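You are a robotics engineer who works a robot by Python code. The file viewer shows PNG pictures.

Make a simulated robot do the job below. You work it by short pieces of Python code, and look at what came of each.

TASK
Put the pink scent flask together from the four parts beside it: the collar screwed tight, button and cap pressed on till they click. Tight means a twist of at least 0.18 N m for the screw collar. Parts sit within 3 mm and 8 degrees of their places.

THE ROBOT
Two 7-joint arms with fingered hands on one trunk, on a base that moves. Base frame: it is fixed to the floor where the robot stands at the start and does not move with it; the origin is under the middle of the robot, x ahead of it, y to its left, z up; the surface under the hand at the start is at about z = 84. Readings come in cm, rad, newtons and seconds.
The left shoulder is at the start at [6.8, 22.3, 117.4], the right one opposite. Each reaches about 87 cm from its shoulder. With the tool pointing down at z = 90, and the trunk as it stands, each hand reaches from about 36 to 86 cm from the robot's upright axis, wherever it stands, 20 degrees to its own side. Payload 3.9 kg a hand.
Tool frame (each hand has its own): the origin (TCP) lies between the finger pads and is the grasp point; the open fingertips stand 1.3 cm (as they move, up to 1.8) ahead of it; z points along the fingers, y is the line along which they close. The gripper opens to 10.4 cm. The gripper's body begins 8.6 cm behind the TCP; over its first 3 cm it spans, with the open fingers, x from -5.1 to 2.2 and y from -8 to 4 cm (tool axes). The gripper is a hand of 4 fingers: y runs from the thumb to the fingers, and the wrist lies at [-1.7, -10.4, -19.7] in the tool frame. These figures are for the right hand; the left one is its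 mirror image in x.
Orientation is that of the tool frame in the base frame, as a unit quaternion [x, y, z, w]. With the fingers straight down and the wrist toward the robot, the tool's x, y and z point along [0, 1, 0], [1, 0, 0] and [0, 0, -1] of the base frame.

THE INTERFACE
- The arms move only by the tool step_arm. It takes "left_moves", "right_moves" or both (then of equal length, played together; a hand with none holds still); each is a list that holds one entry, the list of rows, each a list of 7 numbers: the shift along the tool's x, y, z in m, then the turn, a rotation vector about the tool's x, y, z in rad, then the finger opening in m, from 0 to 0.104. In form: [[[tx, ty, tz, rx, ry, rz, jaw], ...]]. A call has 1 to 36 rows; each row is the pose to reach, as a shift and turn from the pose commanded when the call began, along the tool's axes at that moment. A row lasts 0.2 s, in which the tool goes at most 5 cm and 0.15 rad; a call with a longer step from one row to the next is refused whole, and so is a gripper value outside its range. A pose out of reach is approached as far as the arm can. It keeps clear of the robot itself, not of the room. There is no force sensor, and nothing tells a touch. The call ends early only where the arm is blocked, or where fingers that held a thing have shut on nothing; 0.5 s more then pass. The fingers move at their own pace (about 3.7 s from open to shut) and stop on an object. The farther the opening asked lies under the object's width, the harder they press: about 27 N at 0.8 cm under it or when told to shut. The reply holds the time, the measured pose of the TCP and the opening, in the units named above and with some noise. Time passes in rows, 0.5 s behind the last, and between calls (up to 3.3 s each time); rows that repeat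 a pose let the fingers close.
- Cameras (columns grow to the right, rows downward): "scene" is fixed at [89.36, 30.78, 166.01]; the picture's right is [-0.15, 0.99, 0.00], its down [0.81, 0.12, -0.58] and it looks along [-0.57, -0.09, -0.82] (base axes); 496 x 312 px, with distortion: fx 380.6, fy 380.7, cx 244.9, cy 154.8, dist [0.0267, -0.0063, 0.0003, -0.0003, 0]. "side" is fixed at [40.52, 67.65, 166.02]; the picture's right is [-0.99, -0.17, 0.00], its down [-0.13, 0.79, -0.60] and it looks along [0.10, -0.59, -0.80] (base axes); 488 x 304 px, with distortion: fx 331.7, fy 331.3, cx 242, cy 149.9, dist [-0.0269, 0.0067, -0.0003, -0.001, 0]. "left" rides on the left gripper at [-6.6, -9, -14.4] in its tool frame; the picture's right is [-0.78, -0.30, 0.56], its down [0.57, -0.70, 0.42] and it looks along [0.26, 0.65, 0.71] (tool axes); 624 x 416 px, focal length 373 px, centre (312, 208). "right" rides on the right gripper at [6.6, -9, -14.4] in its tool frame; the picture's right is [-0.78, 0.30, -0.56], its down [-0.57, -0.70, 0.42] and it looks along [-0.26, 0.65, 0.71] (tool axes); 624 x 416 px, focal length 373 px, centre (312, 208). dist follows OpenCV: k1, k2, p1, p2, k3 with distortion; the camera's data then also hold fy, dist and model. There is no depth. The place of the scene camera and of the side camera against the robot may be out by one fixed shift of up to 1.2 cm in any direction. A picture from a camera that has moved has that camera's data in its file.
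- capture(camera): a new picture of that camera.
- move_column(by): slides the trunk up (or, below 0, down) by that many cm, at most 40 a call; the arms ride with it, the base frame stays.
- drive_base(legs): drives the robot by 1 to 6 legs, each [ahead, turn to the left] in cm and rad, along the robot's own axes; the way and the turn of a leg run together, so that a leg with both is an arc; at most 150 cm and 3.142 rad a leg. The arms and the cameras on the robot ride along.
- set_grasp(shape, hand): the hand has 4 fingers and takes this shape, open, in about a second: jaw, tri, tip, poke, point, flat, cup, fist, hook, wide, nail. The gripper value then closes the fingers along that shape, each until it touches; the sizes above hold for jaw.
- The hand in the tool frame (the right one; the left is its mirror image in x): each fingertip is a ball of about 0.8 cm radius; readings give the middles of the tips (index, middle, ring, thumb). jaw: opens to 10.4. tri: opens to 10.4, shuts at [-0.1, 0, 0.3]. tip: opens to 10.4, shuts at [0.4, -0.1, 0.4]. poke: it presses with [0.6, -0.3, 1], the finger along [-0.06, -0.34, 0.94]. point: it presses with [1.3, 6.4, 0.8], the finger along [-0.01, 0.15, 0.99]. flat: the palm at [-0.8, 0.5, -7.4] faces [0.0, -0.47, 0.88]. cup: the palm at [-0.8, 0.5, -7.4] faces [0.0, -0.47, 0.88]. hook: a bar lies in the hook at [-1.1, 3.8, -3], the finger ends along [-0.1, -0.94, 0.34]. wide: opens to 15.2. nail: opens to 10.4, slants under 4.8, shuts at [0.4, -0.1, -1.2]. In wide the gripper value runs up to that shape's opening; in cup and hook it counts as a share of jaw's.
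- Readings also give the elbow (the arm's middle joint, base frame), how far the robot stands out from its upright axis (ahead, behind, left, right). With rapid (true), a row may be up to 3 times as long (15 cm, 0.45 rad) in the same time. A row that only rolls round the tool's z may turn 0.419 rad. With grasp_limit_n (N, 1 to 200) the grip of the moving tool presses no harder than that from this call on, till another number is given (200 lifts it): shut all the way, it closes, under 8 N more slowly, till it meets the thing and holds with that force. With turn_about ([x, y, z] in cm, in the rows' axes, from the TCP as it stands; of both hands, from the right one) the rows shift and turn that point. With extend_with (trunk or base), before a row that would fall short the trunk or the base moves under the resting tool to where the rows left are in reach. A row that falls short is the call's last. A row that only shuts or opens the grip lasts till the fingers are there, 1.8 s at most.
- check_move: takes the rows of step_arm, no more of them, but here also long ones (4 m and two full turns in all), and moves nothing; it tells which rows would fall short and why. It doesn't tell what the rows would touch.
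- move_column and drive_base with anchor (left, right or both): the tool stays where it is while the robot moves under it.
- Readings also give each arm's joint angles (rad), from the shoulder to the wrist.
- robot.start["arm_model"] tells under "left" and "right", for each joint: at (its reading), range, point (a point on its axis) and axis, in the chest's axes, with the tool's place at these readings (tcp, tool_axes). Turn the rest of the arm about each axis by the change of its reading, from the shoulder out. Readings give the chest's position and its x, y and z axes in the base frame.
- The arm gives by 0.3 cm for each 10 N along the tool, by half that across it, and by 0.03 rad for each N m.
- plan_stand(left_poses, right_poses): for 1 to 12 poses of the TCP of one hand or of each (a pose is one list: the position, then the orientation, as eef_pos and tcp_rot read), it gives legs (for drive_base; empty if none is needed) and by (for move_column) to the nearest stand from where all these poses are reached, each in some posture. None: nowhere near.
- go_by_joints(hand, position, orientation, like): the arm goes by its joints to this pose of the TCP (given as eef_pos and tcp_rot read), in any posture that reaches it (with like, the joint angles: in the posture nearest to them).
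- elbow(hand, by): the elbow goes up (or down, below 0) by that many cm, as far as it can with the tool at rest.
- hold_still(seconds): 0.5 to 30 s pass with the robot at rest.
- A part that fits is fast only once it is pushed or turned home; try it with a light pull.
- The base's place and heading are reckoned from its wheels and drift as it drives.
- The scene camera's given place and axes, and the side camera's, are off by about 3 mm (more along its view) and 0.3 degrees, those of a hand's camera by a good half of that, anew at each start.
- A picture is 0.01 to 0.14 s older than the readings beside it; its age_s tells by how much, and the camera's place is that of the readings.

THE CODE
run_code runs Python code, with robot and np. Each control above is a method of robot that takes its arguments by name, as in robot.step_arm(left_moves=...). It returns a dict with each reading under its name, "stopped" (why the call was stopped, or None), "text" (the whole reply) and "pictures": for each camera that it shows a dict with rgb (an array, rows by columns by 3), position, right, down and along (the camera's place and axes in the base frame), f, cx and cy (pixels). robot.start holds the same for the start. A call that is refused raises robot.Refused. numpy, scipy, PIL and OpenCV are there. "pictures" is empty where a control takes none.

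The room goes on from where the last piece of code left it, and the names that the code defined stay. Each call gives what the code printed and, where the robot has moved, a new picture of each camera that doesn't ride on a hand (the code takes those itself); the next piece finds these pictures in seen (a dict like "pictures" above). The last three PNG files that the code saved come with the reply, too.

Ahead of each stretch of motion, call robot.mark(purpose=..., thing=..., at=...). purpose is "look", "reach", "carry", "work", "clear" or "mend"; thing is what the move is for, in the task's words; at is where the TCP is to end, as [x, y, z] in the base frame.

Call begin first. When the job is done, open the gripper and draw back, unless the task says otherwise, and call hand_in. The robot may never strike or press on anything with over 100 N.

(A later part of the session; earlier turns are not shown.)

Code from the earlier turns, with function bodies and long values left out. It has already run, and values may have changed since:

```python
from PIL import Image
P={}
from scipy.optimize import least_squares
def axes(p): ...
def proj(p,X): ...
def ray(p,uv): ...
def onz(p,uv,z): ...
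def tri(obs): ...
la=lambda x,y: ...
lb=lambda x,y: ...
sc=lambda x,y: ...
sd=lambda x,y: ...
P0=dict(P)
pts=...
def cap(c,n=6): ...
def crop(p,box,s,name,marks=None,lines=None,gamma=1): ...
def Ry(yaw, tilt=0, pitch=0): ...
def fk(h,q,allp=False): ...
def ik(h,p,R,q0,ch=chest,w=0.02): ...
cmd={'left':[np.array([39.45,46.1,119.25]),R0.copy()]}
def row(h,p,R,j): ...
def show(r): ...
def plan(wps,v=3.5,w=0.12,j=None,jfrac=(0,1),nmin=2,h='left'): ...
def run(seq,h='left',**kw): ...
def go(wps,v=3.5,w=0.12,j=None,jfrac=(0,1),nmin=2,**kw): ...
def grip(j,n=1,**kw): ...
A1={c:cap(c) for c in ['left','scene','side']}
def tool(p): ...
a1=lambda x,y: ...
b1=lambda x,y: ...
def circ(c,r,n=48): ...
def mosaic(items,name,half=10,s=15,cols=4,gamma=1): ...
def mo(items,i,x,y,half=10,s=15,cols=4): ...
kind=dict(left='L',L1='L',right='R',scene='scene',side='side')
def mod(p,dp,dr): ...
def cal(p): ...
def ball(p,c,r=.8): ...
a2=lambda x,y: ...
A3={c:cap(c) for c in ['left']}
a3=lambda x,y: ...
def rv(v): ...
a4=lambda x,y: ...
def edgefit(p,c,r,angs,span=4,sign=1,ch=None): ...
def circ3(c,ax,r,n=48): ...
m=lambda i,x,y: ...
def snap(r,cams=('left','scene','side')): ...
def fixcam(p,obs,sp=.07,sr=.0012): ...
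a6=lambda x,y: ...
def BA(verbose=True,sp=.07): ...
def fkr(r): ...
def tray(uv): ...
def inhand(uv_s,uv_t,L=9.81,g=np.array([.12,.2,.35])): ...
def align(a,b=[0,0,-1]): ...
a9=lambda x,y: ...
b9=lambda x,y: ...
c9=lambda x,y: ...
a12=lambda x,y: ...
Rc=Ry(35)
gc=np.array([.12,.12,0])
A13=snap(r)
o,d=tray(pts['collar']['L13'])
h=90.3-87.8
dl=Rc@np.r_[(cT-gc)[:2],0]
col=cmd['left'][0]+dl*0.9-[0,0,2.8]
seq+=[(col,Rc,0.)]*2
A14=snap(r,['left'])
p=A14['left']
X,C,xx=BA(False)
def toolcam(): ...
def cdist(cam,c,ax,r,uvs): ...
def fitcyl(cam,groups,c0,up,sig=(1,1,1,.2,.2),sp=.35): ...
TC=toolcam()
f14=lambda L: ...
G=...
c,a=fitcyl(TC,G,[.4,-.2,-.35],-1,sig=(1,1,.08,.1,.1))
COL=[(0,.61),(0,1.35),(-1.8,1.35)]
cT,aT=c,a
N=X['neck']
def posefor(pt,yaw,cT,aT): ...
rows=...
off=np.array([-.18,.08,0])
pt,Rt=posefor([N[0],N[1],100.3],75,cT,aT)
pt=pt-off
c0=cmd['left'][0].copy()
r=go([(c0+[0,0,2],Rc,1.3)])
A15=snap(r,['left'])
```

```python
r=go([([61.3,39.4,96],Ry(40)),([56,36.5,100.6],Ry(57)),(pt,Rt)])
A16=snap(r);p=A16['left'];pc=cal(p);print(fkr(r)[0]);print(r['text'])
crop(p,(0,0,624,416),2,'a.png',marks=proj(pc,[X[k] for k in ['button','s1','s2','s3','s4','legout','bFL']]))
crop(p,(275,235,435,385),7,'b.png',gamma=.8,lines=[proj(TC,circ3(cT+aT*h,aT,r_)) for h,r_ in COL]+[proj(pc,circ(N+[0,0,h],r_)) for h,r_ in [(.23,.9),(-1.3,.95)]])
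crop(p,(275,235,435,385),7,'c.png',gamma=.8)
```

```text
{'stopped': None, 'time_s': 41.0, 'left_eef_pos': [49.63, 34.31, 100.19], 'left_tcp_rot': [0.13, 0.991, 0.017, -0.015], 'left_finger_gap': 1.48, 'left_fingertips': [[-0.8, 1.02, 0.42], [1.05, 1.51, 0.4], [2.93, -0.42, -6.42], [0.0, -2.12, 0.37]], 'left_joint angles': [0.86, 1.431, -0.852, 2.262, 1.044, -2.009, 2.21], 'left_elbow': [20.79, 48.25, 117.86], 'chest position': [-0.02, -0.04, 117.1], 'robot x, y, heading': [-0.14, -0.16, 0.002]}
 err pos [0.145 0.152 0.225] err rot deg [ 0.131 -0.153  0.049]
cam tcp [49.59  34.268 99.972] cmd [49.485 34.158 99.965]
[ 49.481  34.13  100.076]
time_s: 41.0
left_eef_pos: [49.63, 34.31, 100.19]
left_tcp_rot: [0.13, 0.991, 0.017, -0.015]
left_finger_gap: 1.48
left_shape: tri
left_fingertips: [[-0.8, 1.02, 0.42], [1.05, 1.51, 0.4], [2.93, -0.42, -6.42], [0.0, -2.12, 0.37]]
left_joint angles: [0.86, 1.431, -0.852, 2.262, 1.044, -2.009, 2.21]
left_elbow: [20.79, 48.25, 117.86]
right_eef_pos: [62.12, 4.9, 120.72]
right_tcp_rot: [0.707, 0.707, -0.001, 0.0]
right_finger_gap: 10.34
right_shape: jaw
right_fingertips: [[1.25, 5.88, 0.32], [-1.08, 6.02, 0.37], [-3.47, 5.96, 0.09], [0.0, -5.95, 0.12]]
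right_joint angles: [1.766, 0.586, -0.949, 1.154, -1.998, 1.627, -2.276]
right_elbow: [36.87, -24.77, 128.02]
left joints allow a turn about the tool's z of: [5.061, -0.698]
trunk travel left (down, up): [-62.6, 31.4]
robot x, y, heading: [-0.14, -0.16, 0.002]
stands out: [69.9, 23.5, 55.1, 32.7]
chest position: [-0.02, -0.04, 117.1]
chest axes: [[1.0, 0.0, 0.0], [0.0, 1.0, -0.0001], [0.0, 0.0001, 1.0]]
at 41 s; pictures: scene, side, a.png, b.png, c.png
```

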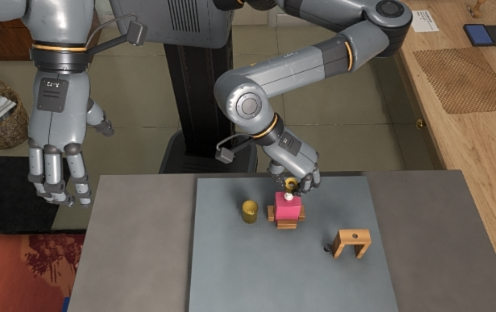

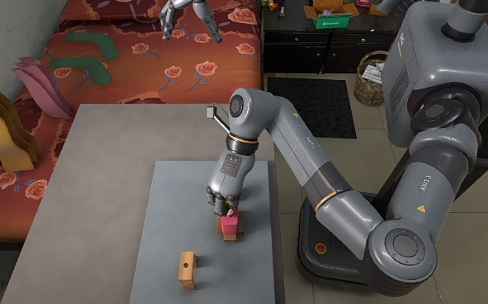

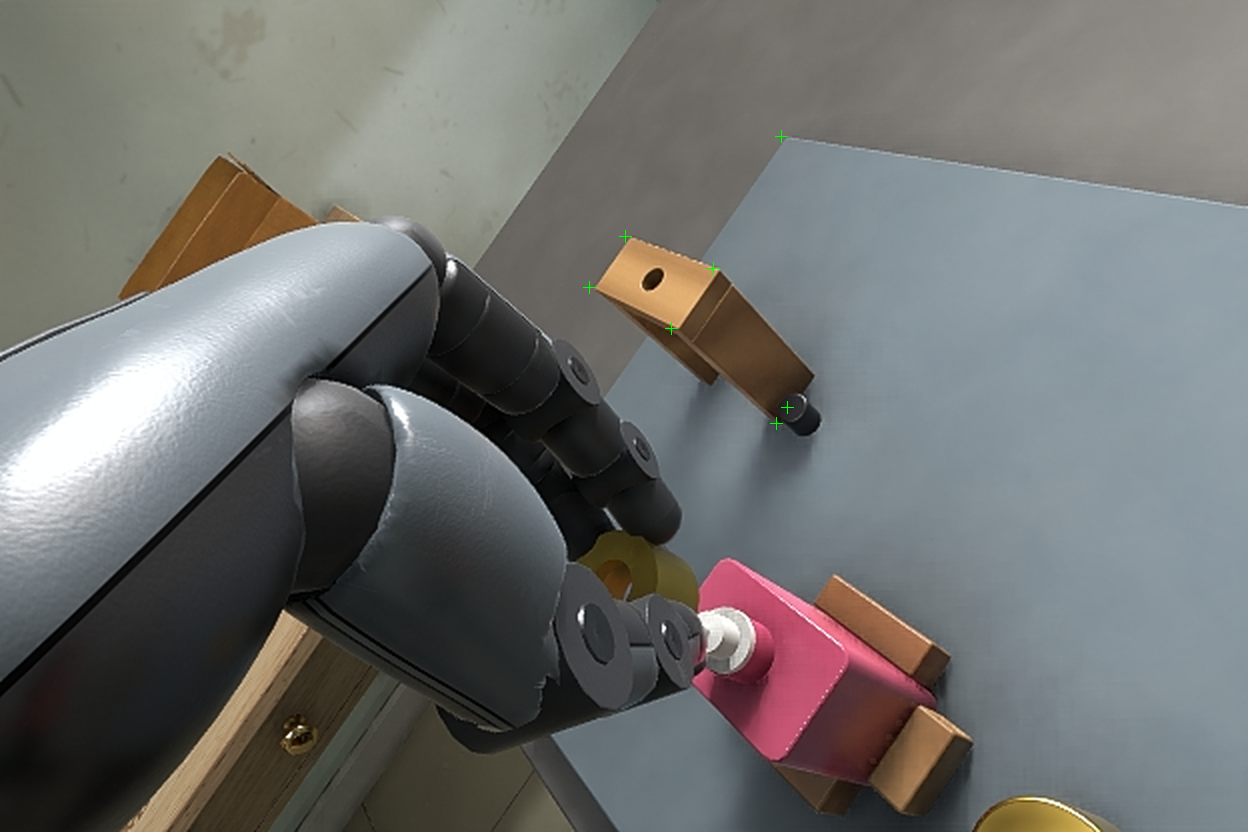

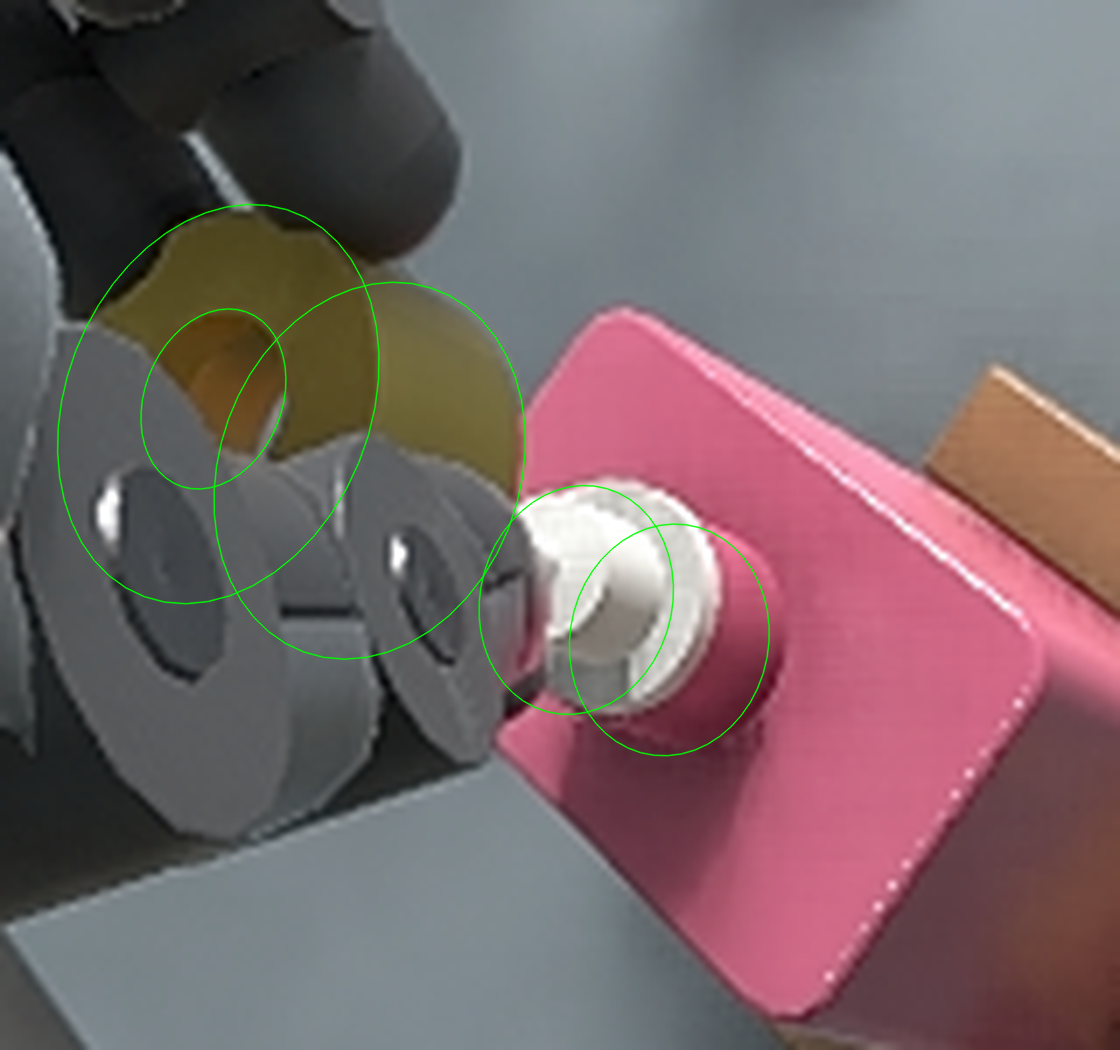

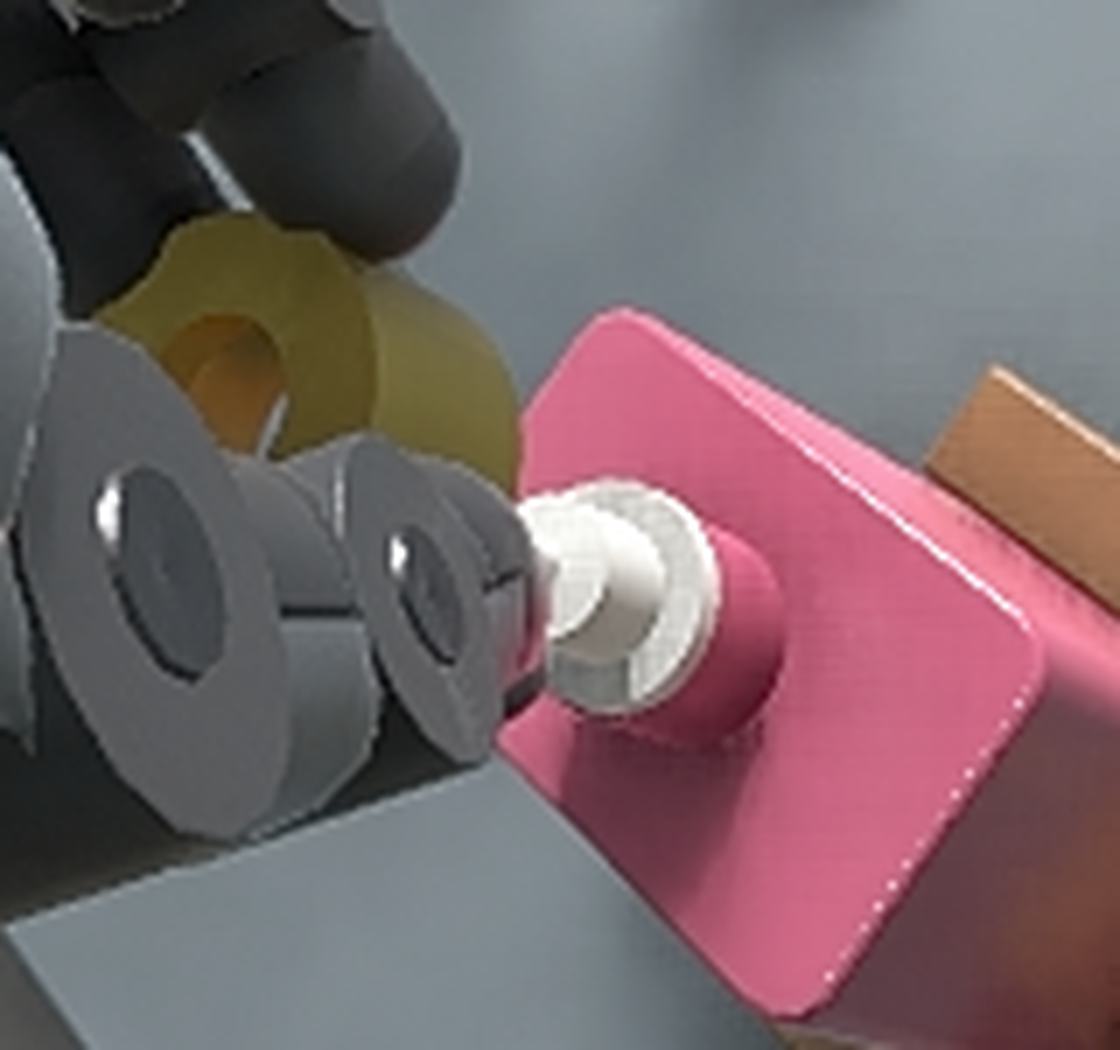

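```python
p=A16['left']
items=[(p,(392.5,69)),(p,(315,118.5)),(p,(297.5,144)),(p,(360,134.5)),(p,(338.5,164.5)),(p,(396.5,203.5)),(A16['scene'],(291,184)),(A16['scene'],(289,196))]
mosaic(items,'a.png')
crop(A16['scene'],(270,165,315,215),18,'b.png',gamma=.8)
crop(A16['side'],(205,185,250,235),18,'c.png',gamma=.7)
```

```text
at 41 s; pictures: a.png, b.png, c.png
```

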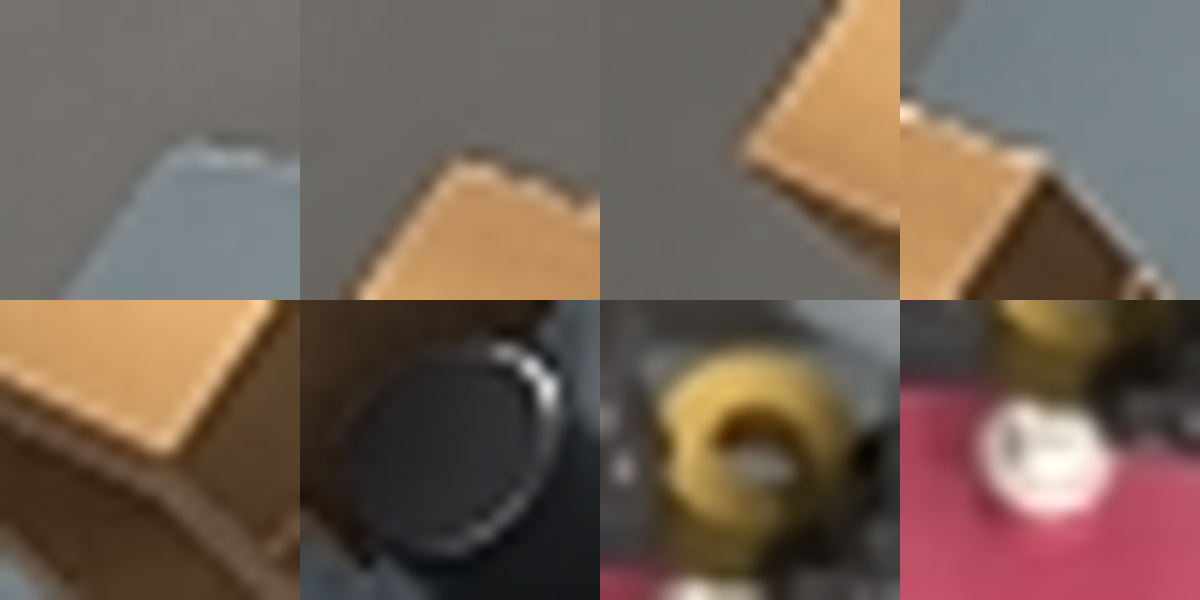

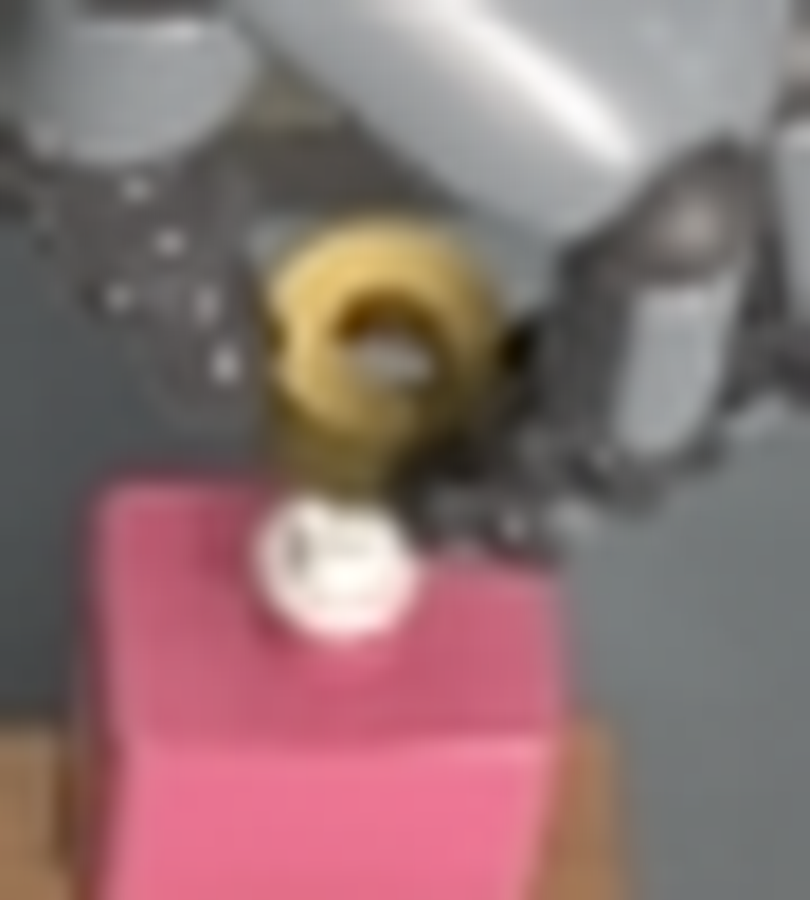

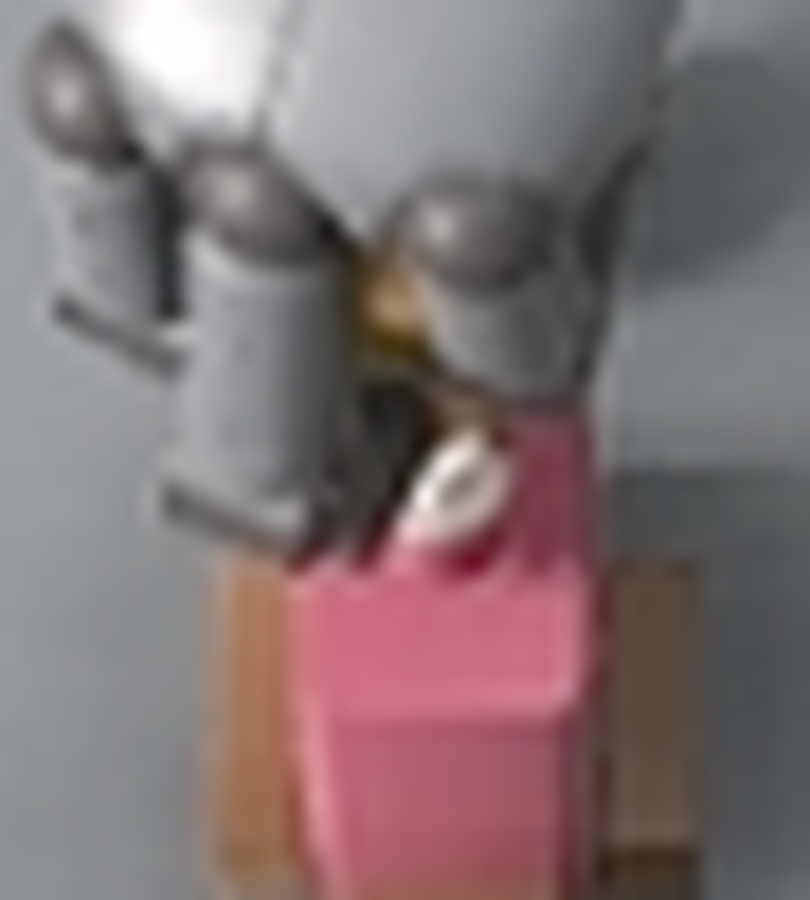

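```python
m=lambda i,x,y:mo(items,i,x,y)
P['L16']=A16['left'];kind['L16']='L'
for k,uv in dict(bFL=m(0,174,141),s4=m(1,457,155),s3=m(2,740,156),s1=m(3,1050,158),s2=m(4,173,459),button=m(5,455,450)).items(): pts[k]['L16']=uv
f16=lambda L:[np.array([275+x/7,235+y/7]) for x,y in L]
G=[(0,.61,f16([(160,360),(186,328),(225,313),(265,328),(283,365),(282,410),(266,452)])),
(0,1.35,f16([(178,229),(210,214),(245,210),(330,239),(360,280),(376,345),(373,415)])),
(-1.8,1.35,f16([(460,305),(490,336),(512,380),(522,430),(518,490)]))]
c,a=fitcyl(TC,G,[.6,-.28,-.32],-1,sig=(.1,.1,.1,.1,.1))
GP=[(0,.9,f16([(562,492),(612,479),(660,492),(695,525),(711,580),(700,635),(668,682),(610,710)])),(0,.54,f16([(664,590),(650,632),(620,657),(595,660)])),(.88,.54,f16([(608,580),(598,610),(565,638)]))]
cp,ap=fitcyl(cal(P['L16']),GP,N+[0,0,.23],1,sig=(.5,.5,.1,.01,.01))
pts['col16']=dict(L16=proj(TC,c)[0],scene=np.array([270+388/18,165+338/18]))
pts['fl2']=dict(L16=proj(cal(P['L16']),cp)[0],scene=np.array([270+337/18,165+568/18]),L12=a12(453,437))
X,C,xx=BA()
t,R=tool(mod(C['L16'],-xx[:3],-xx[3:6]));print('tcp',t,'collar in tool',R.T@(X['col16']-t),'axis',R@a)
GN=[(0,.95,f16([(745,540),(772,575),(785,630),(775,685),(745,725),(700,746)]))]
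fitcyl(C['L16'],GN,X['neck']-[0,0,1.3],1,sig=(.5,.5,.02,.001,.001))
```

```text
fit [ 0.654 -0.271 -0.268  0.035  0.019] sd [0.028 0.042 0.066 0.007 0.012] cost 1.7
fit [48.906 33.925 95.26  -0.001 -0.01 ] sd [0.024 0.049 0.089 0.01  0.01 ] cost 5.4
cost 49.82534158508384 L [-0.012  0.024  0.202] [-0.071  0.177  0.011] sd [0.09  0.077 0.12 ] shift [-0.109  0.135  0.124]
collar [61.646 40.399 87.758] [0.07  0.062 0.15 ] 0.28
cap [50.306 25.988 90.766] [0.085 0.079 0.173] 0.4
neck [48.748 34.123 94.987] [0.075 0.062 0.144] 0.29
button [55.528 43.833 87.352] [0.071 0.062 0.151] 0.53
flange [55.56  47.912 94.918] [0.076 0.066 0.158] 0.17
s1 [57.43  45.207 94.638] [0.069 0.059 0.139] 0.37
s2 [54.699 44.748 94.634] [0.07  0.059 0.139] 0.62
s3 [53.726 50.6   94.644] [0.073 0.065 0.142] 0.65
s4 [56.465 51.067 94.644] [0.074 0.068 0.142] 0.35
tube [55.616 47.882 86.831] [0.08  0.07  0.185] 0.47
foot [53.757 50.553 85.921] [0.076 0.072 0.158] 0.33
legout [54.745 44.75  85.942] [0.073 0.064 0.158] 0.4
foot2 [53.92  49.667 85.936] [0.075 0.071 0.158] 0.53
bFL [67.373 58.355 85.921] [0.093 0.094 0.158] 0.24
bFR [74.303 17.25  85.928] [0.114 0.097 0.158] 0.11
bNR [41.853 11.827 85.931] [0.13  0.137 0.159] 0.08
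tFR [108.24   -2.243  84.356] [0.281 0.2   0.268] 0.04
tNR [ 43.466 -13.078  84.356] [0.16  0.25  0.267] 0.04
tip9 [48.665 33.95  96.558] [0.079 0.066 0.15 ] 0.25
lab1 [47.175 31.931 92.164] [0.081 0.065 0.165] 0.23
lab2 [46.542 35.667 92.192] [0.078 0.069 0.16 ] 0.54
lab3 [47.152 31.936 89.252] [0.085 0.066 0.183] 0.4
lab4 [46.539 35.684 89.227] [0.079 0.069 0.169] 0.39
col16 [ 48.923  34.182 100.417] [0.09  0.101 0.171] 0.04
fl2 [48.856 34.123 95.161] [0.075 0.061 0.141] 0.31
tcp [ 49.549  34.296 100.046] collar in tool [ 0.589 -0.26  -0.358] axis [-0.001 -0.015  1.   ]
fit [48.751 34.206 93.686  0.    -0.   ] sd [0.014 0.016 0.02  0.001 0.001] cost 1.1
at 41 s; pictures: none, as the robot has not moved
```

```python
TC=toolcam();cT=np.array([.6,-.26,-.35]);aT=a
c0=cmd['left'][0].copy()
r=go([(c0+[-.12,-.07,-2.8],Rt,1.5),(c0+[-.12,-.07,-4.4],Rt,.5)])
def look(r,name='a.png',box=(265,225,425,375),s=7,gamma=.8):
    A=snap(r);print('fk',fkr(r)[0]);crop(A['left'],box,s,name,gamma=gamma)
    Image.fromarray(np.hstack([crop(A['scene'],(265,170,315,230),12,None,gamma=.8),crop(A['side'],(205,185,255,245),12,None,gamma=.7)])).save('c.png');return A
A17=look(r)
crop(A17['left'],(265,225,425,375),7,'b.png',gamma=.8,lines=[proj(TC,circ3(cT+aT*h,aT,r_)) for h,r_ in COL])
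```

```text
{'stopped': None, 'time_s': 42.7, 'left_eef_pos': [49.2, 34.16, 96.13], 'left_tcp_rot': [0.131, 0.991, 0.017, -0.015], 'left_finger_gap': 1.81, 'left_fingertips': [[-0.83, 0.95, 0.3], [1.02, 1.53, 0.19], [2.93, -0.42, -6.42], [0.0, -2.12, 0.37]], 'left_joint angles': [0.881, 1.44, -1.021, 2.264, 0.983, -1.904, 2.279], 'left_elbow': [20.8, 48.78, 117.75], 'chest position': [-0.06, -0.08, 117.56], 'robot x, y, heading': [-0.14, -0.16, 0.002]}
 err pos [-0.165  0.072  0.565] err rot deg [ 0.13  -0.152 -0.065]
cam tcp [49.252 34.092 95.967] cmd [49.365 34.088 95.565]
fk [49.229 34.042 95.964]
at 43 s; pictures: scene, side, a.png, c.png, b.png
```

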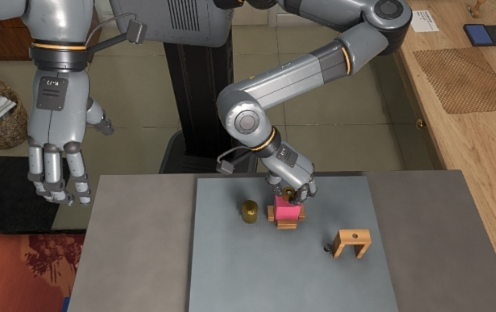

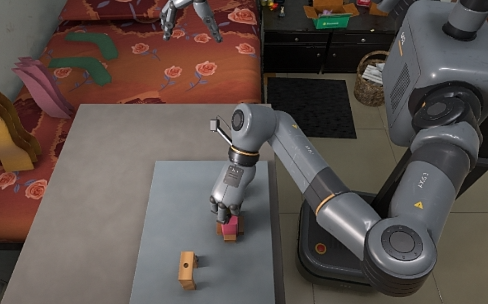

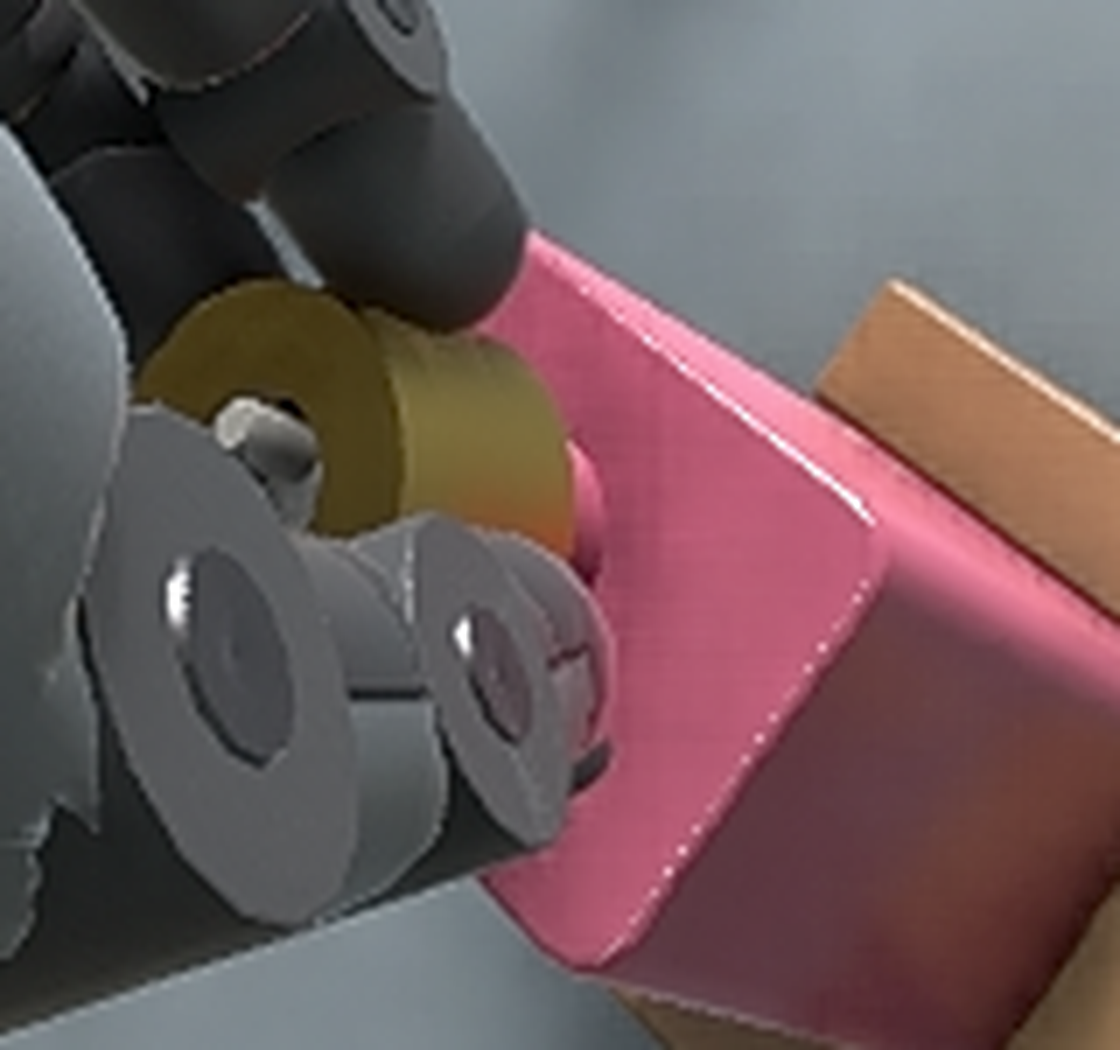

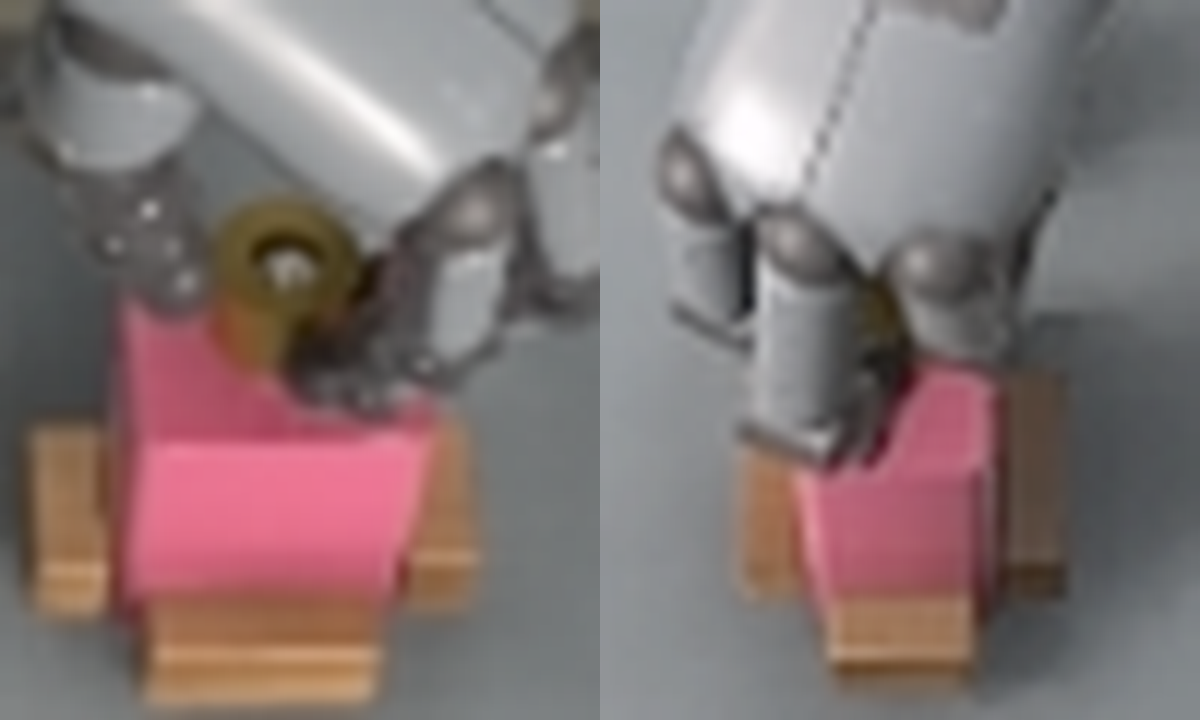

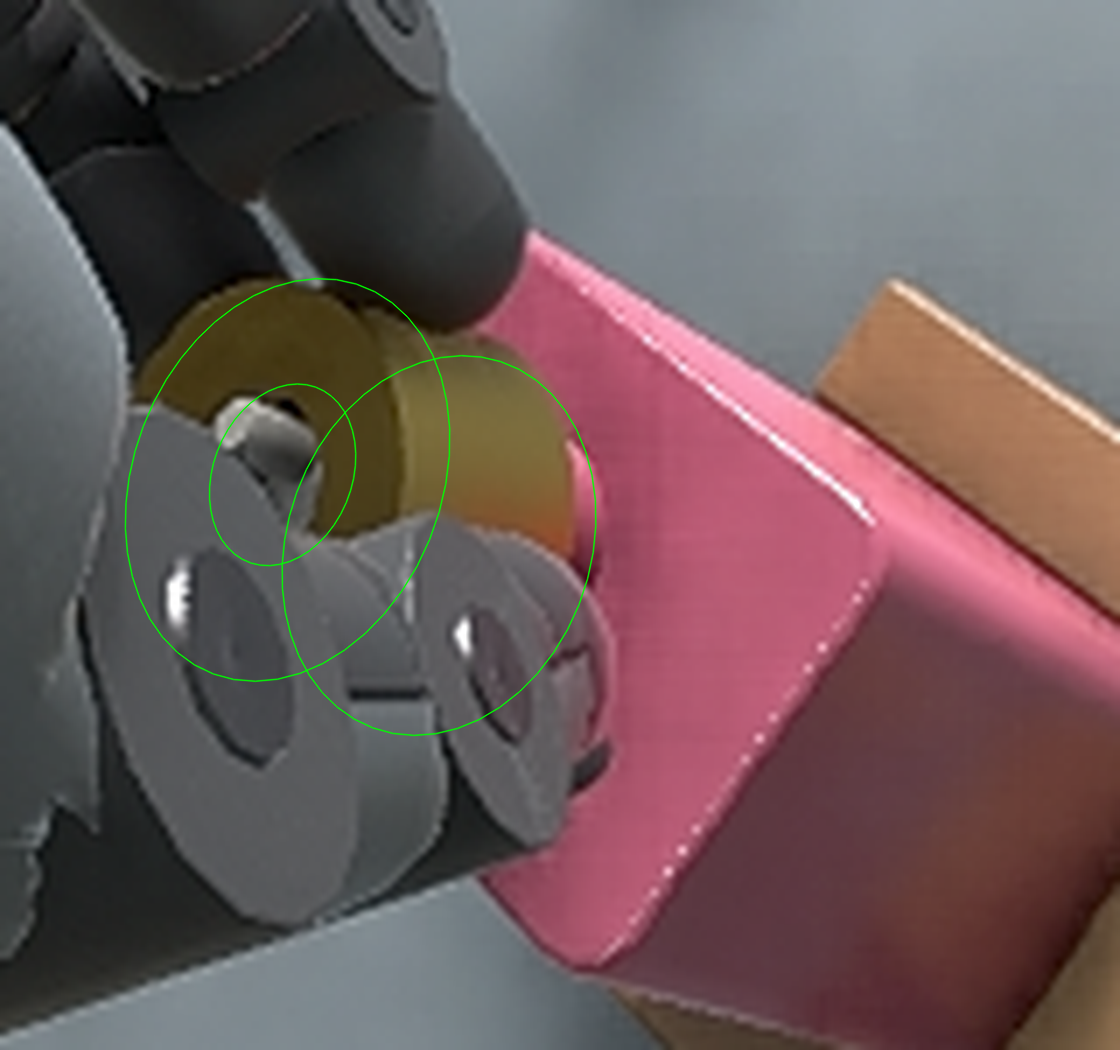

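```python
f17=lambda L:[np.array([265+x/7,225+y/7]) for x,y in L]
crop(A17['left'],(278,258,358,318),14,'a.png',gamma=.6)
G=[(0,.61,f17([(290,402),(311,430),(321,470),(316,505),(305,528)])),
(0,1.35,f17([(165,335),(200,300),(240,283),(285,281),(330,297),(370,335),(395,390),(406,450),(400,515)])),
(-1.8,1.35,f17([(520,355),(550,392),(568,440),(576,500),(572,550)]))]
c,a=fitcyl(TC,G,[.65,-.28,-.55],-1,sig=(.1,.1,.2,.2,.2))
GN=[(0,.95,f17([(590,462),(602,495),(605,535),(598,580)]))]
t,R=tool(A17['left'])
def fitneck(cam,groups,z,R=None):
    return fitcyl(cam,groups,[48.75,34.15,z],1,sig=(.6,.6,.001,.001,.001))[0]
pc=cal(A17['left']);print(fitneck(pc,GN,93.69))
print('collar',t+R@c,R@a,'bottom',t+R@(c-1.8*a),'stem',onz(pc,f17([(233,423)])[0],96.85))
print('scene collar',onz(C['scene'],np.array([265+285/12,170+262/12]),96.55))
crop(A17['scene'],(270,180,310,220),20,'b.png',gamma=.7,lines=[proj(C['scene'],circ3(t+R@(c+a*h),R@a,r_)) for h,r_ in COL])
```

```text
fit [ 0.74  -0.316 -0.56   0.173 -0.076] sd [0.032 0.049 0.075 0.008 0.012] cost 3.3
fit [48.717 34.166 93.69  -0.    -0.   ] sd [0.018 0.026 0.001 0.001 0.001] cost 0.2
[48.717 34.166 93.69 ]
collar [48.471 33.955 96.543] [-0.156 -0.069  0.985] bottom [48.752 34.079 94.77 ] stem [48.726 34.139 96.85 ]
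scene collar [48.602 33.946 96.55 ]
at 43 s; pictures: a.png, b.png
```

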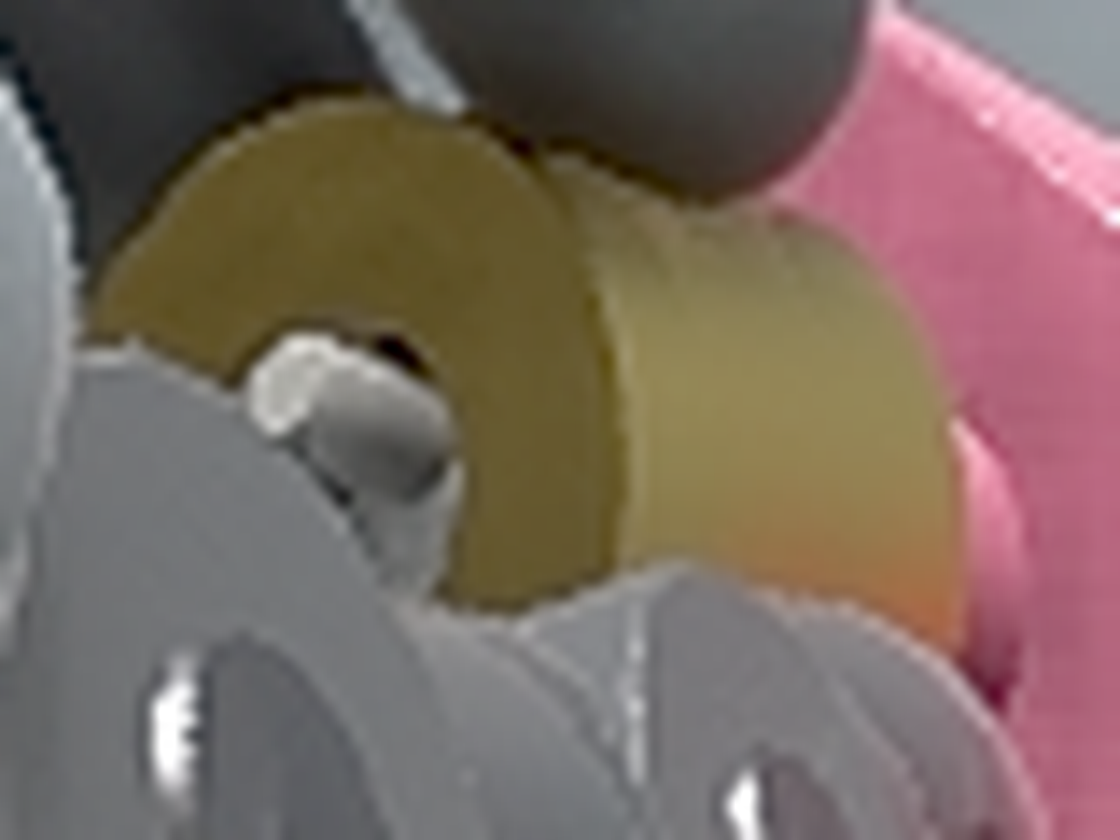

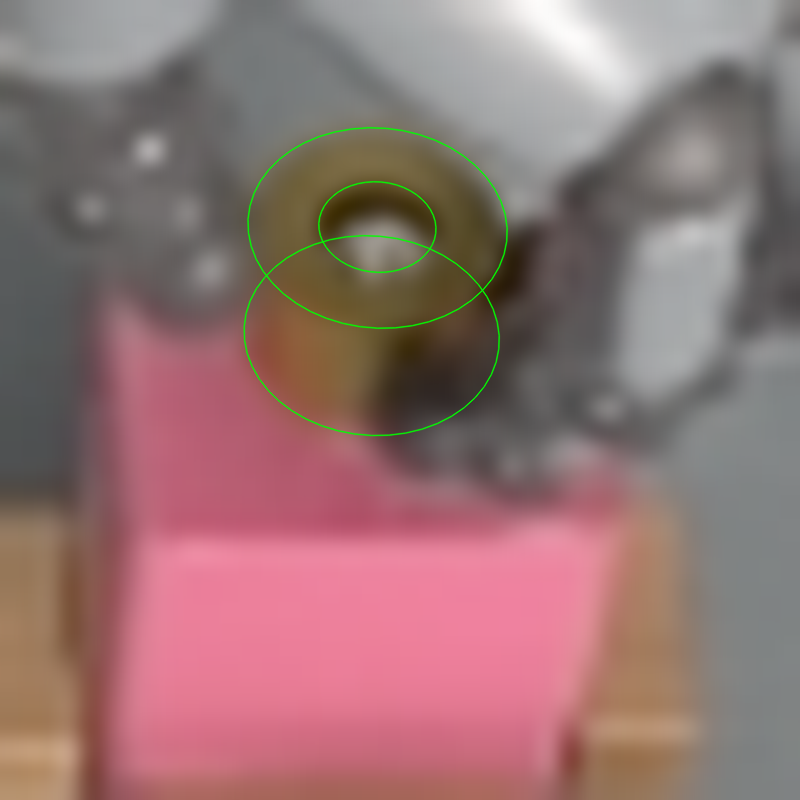

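```python
c0=cmd['left'][0].copy();c1=c0+[.24,.13,.3]
robot.mark(purpose='mend',thing='collar',at=[float(v) for v in c1])
r=run([(c0+[.1,.05,.3],Rt,0),(c1,Rt,0),(c1,Rt,3.6)])
A18=look(r)
```

```text
{'stopped': None, 'time_s': 44.6, 'left_eef_pos': [49.43, 34.4, 95.94], 'left_tcp_rot': [0.131, 0.991, 0.017, -0.017], 'left_finger_gap': 3.61, 'left_fingertips': [[-0.91, 2.46, 0.43], [1.05, 2.52, 0.33], [3.04, -0.74, -5.52], [0.03, -2.75, 0.27]], 'left_joint angles': [0.88, 1.44, -1.019, 2.257, 0.984, -1.901, 2.272], 'left_elbow': [20.8, 48.78, 117.75], 'chest position': [-0.08, -0.0, 117.63], 'robot x, y, heading': [-0.14, -0.16, 0.002]}
 err pos [-0.175  0.182  0.075] err rot deg [ 0.159  0.076 -0.061]
cam tcp [49.461 34.294 95.771] cmd [49.605 34.218 95.865]
fk [49.309 34.267 95.946]
at 45 s; pictures: scene, side, a.png, c.png
```

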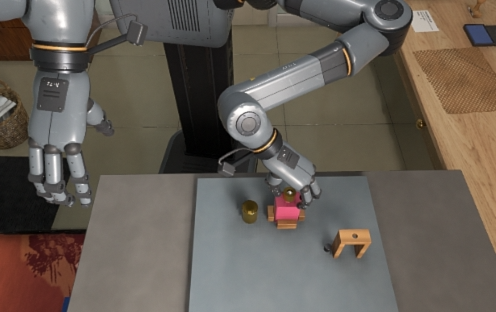

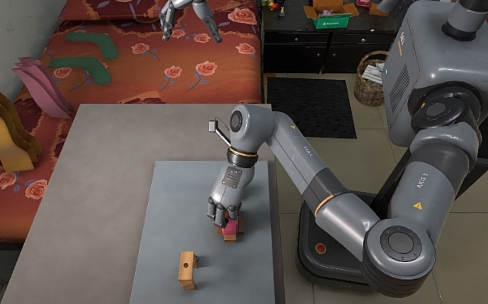

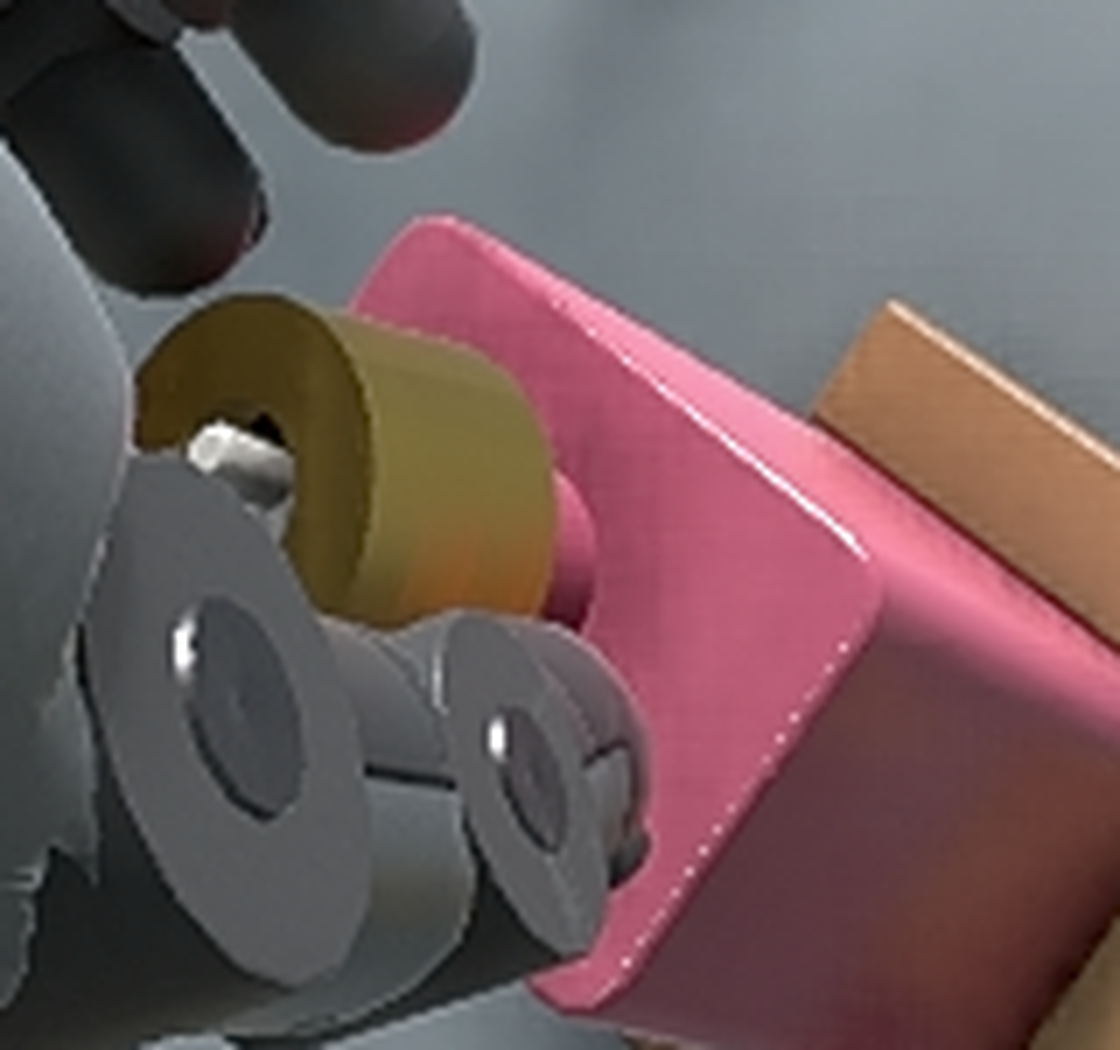

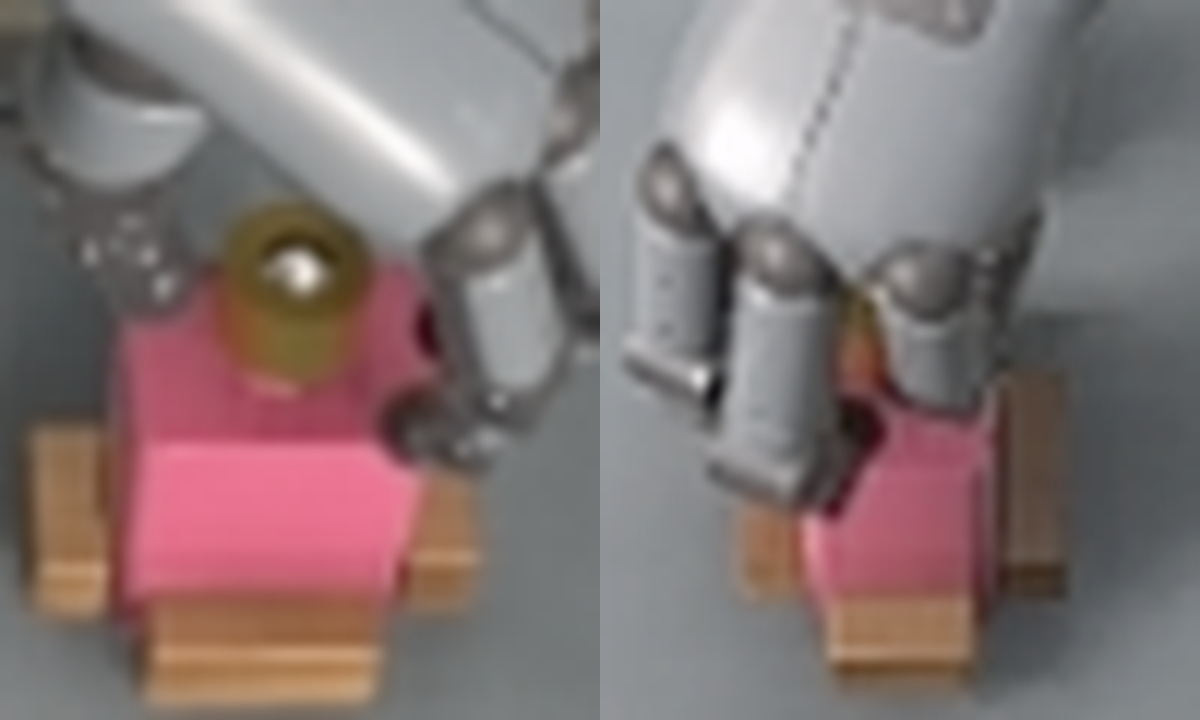

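```python
G=[(0,.61,f17([(262,414),(283,440),(295,480),(292,520),(283,545)])),
(0,1.35,f17([(160,352),(195,315),(235,297),(275,295),(318,315),(348,360),(367,420),(372,490),(363,570),(348,618)])),
(-1.8,1.35,f17([(490,362),(525,398),(548,450),(556,510),(552,570),(540,612)]))]
c,a=fitcyl(TC,G,[.75,-.45,-.7],-1,sig=(.2,.2,.15,.3,.3))
GN=[(0,.95,f17([(572,485),(588,515),(596,555),(592,600),(582,628)]))]
t,R=tool(A18['left'])
pc=cal(A18['left']);nb=fitneck(pc,GN,93.69)
print('collar',t+R@c,R@a,'bottom',t+R@(c-1.8*a),'stem',onz(pc,f17([(207,446)])[0],96.85))
crop(A18['scene'],(270,180,310,220),20,'b.png',gamma=.7,lines=[proj(C['scene'],circ3(t+R@(c+a*h),R@a,r_)) for h,r_ in COL])
crop(A18['left'],(278,258,358,328),14,'a.png',gamma=.6,lines=[proj(TC,circ3(c+a*h,a,r_)) for h,r_ in COL]+[proj(pc,circ(nb+[0,0,h],r_)) for h,r_ in [(0,.95),(1.3,.95)]])
i1=crop(A16['left'],(290,270,330,310),14,None,gamma=.5);i2=crop(A13['left'],(322,268,362,308),14,None,gamma=.35)
u,v=np.round(pts['collar']['L1']).astype(int);i3=crop(A1['left'],(u-20,v-20,u+20,v+20),14,None,gamma=.4)
u,v=np.round(pts['collar']['L3']).astype(int);i4=crop(A3['left'],(u-20,v-20,u+20,v+20),14,None,gamma=.4)
Image.fromarray(np.vstack([np.hstack([i1,i2]),np.hstack([i3,i4])])).save('c.png')
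```

```text
fit [ 0.953 -0.305 -0.51   0.203 -0.032] sd [0.035 0.05  0.081 0.01  0.011] cost 12.7
fit [48.753 34.104 93.69   0.    -0.   ] sd [0.014 0.019 0.001 0.001 0.001] cost 0.0
collar [48.478 34.227 96.311] [-0.169 -0.017  0.985] bottom [48.782 34.259 94.537] stem [48.777 34.213 96.85 ]
at 45 s; pictures: b.png, a.png, c.png
```

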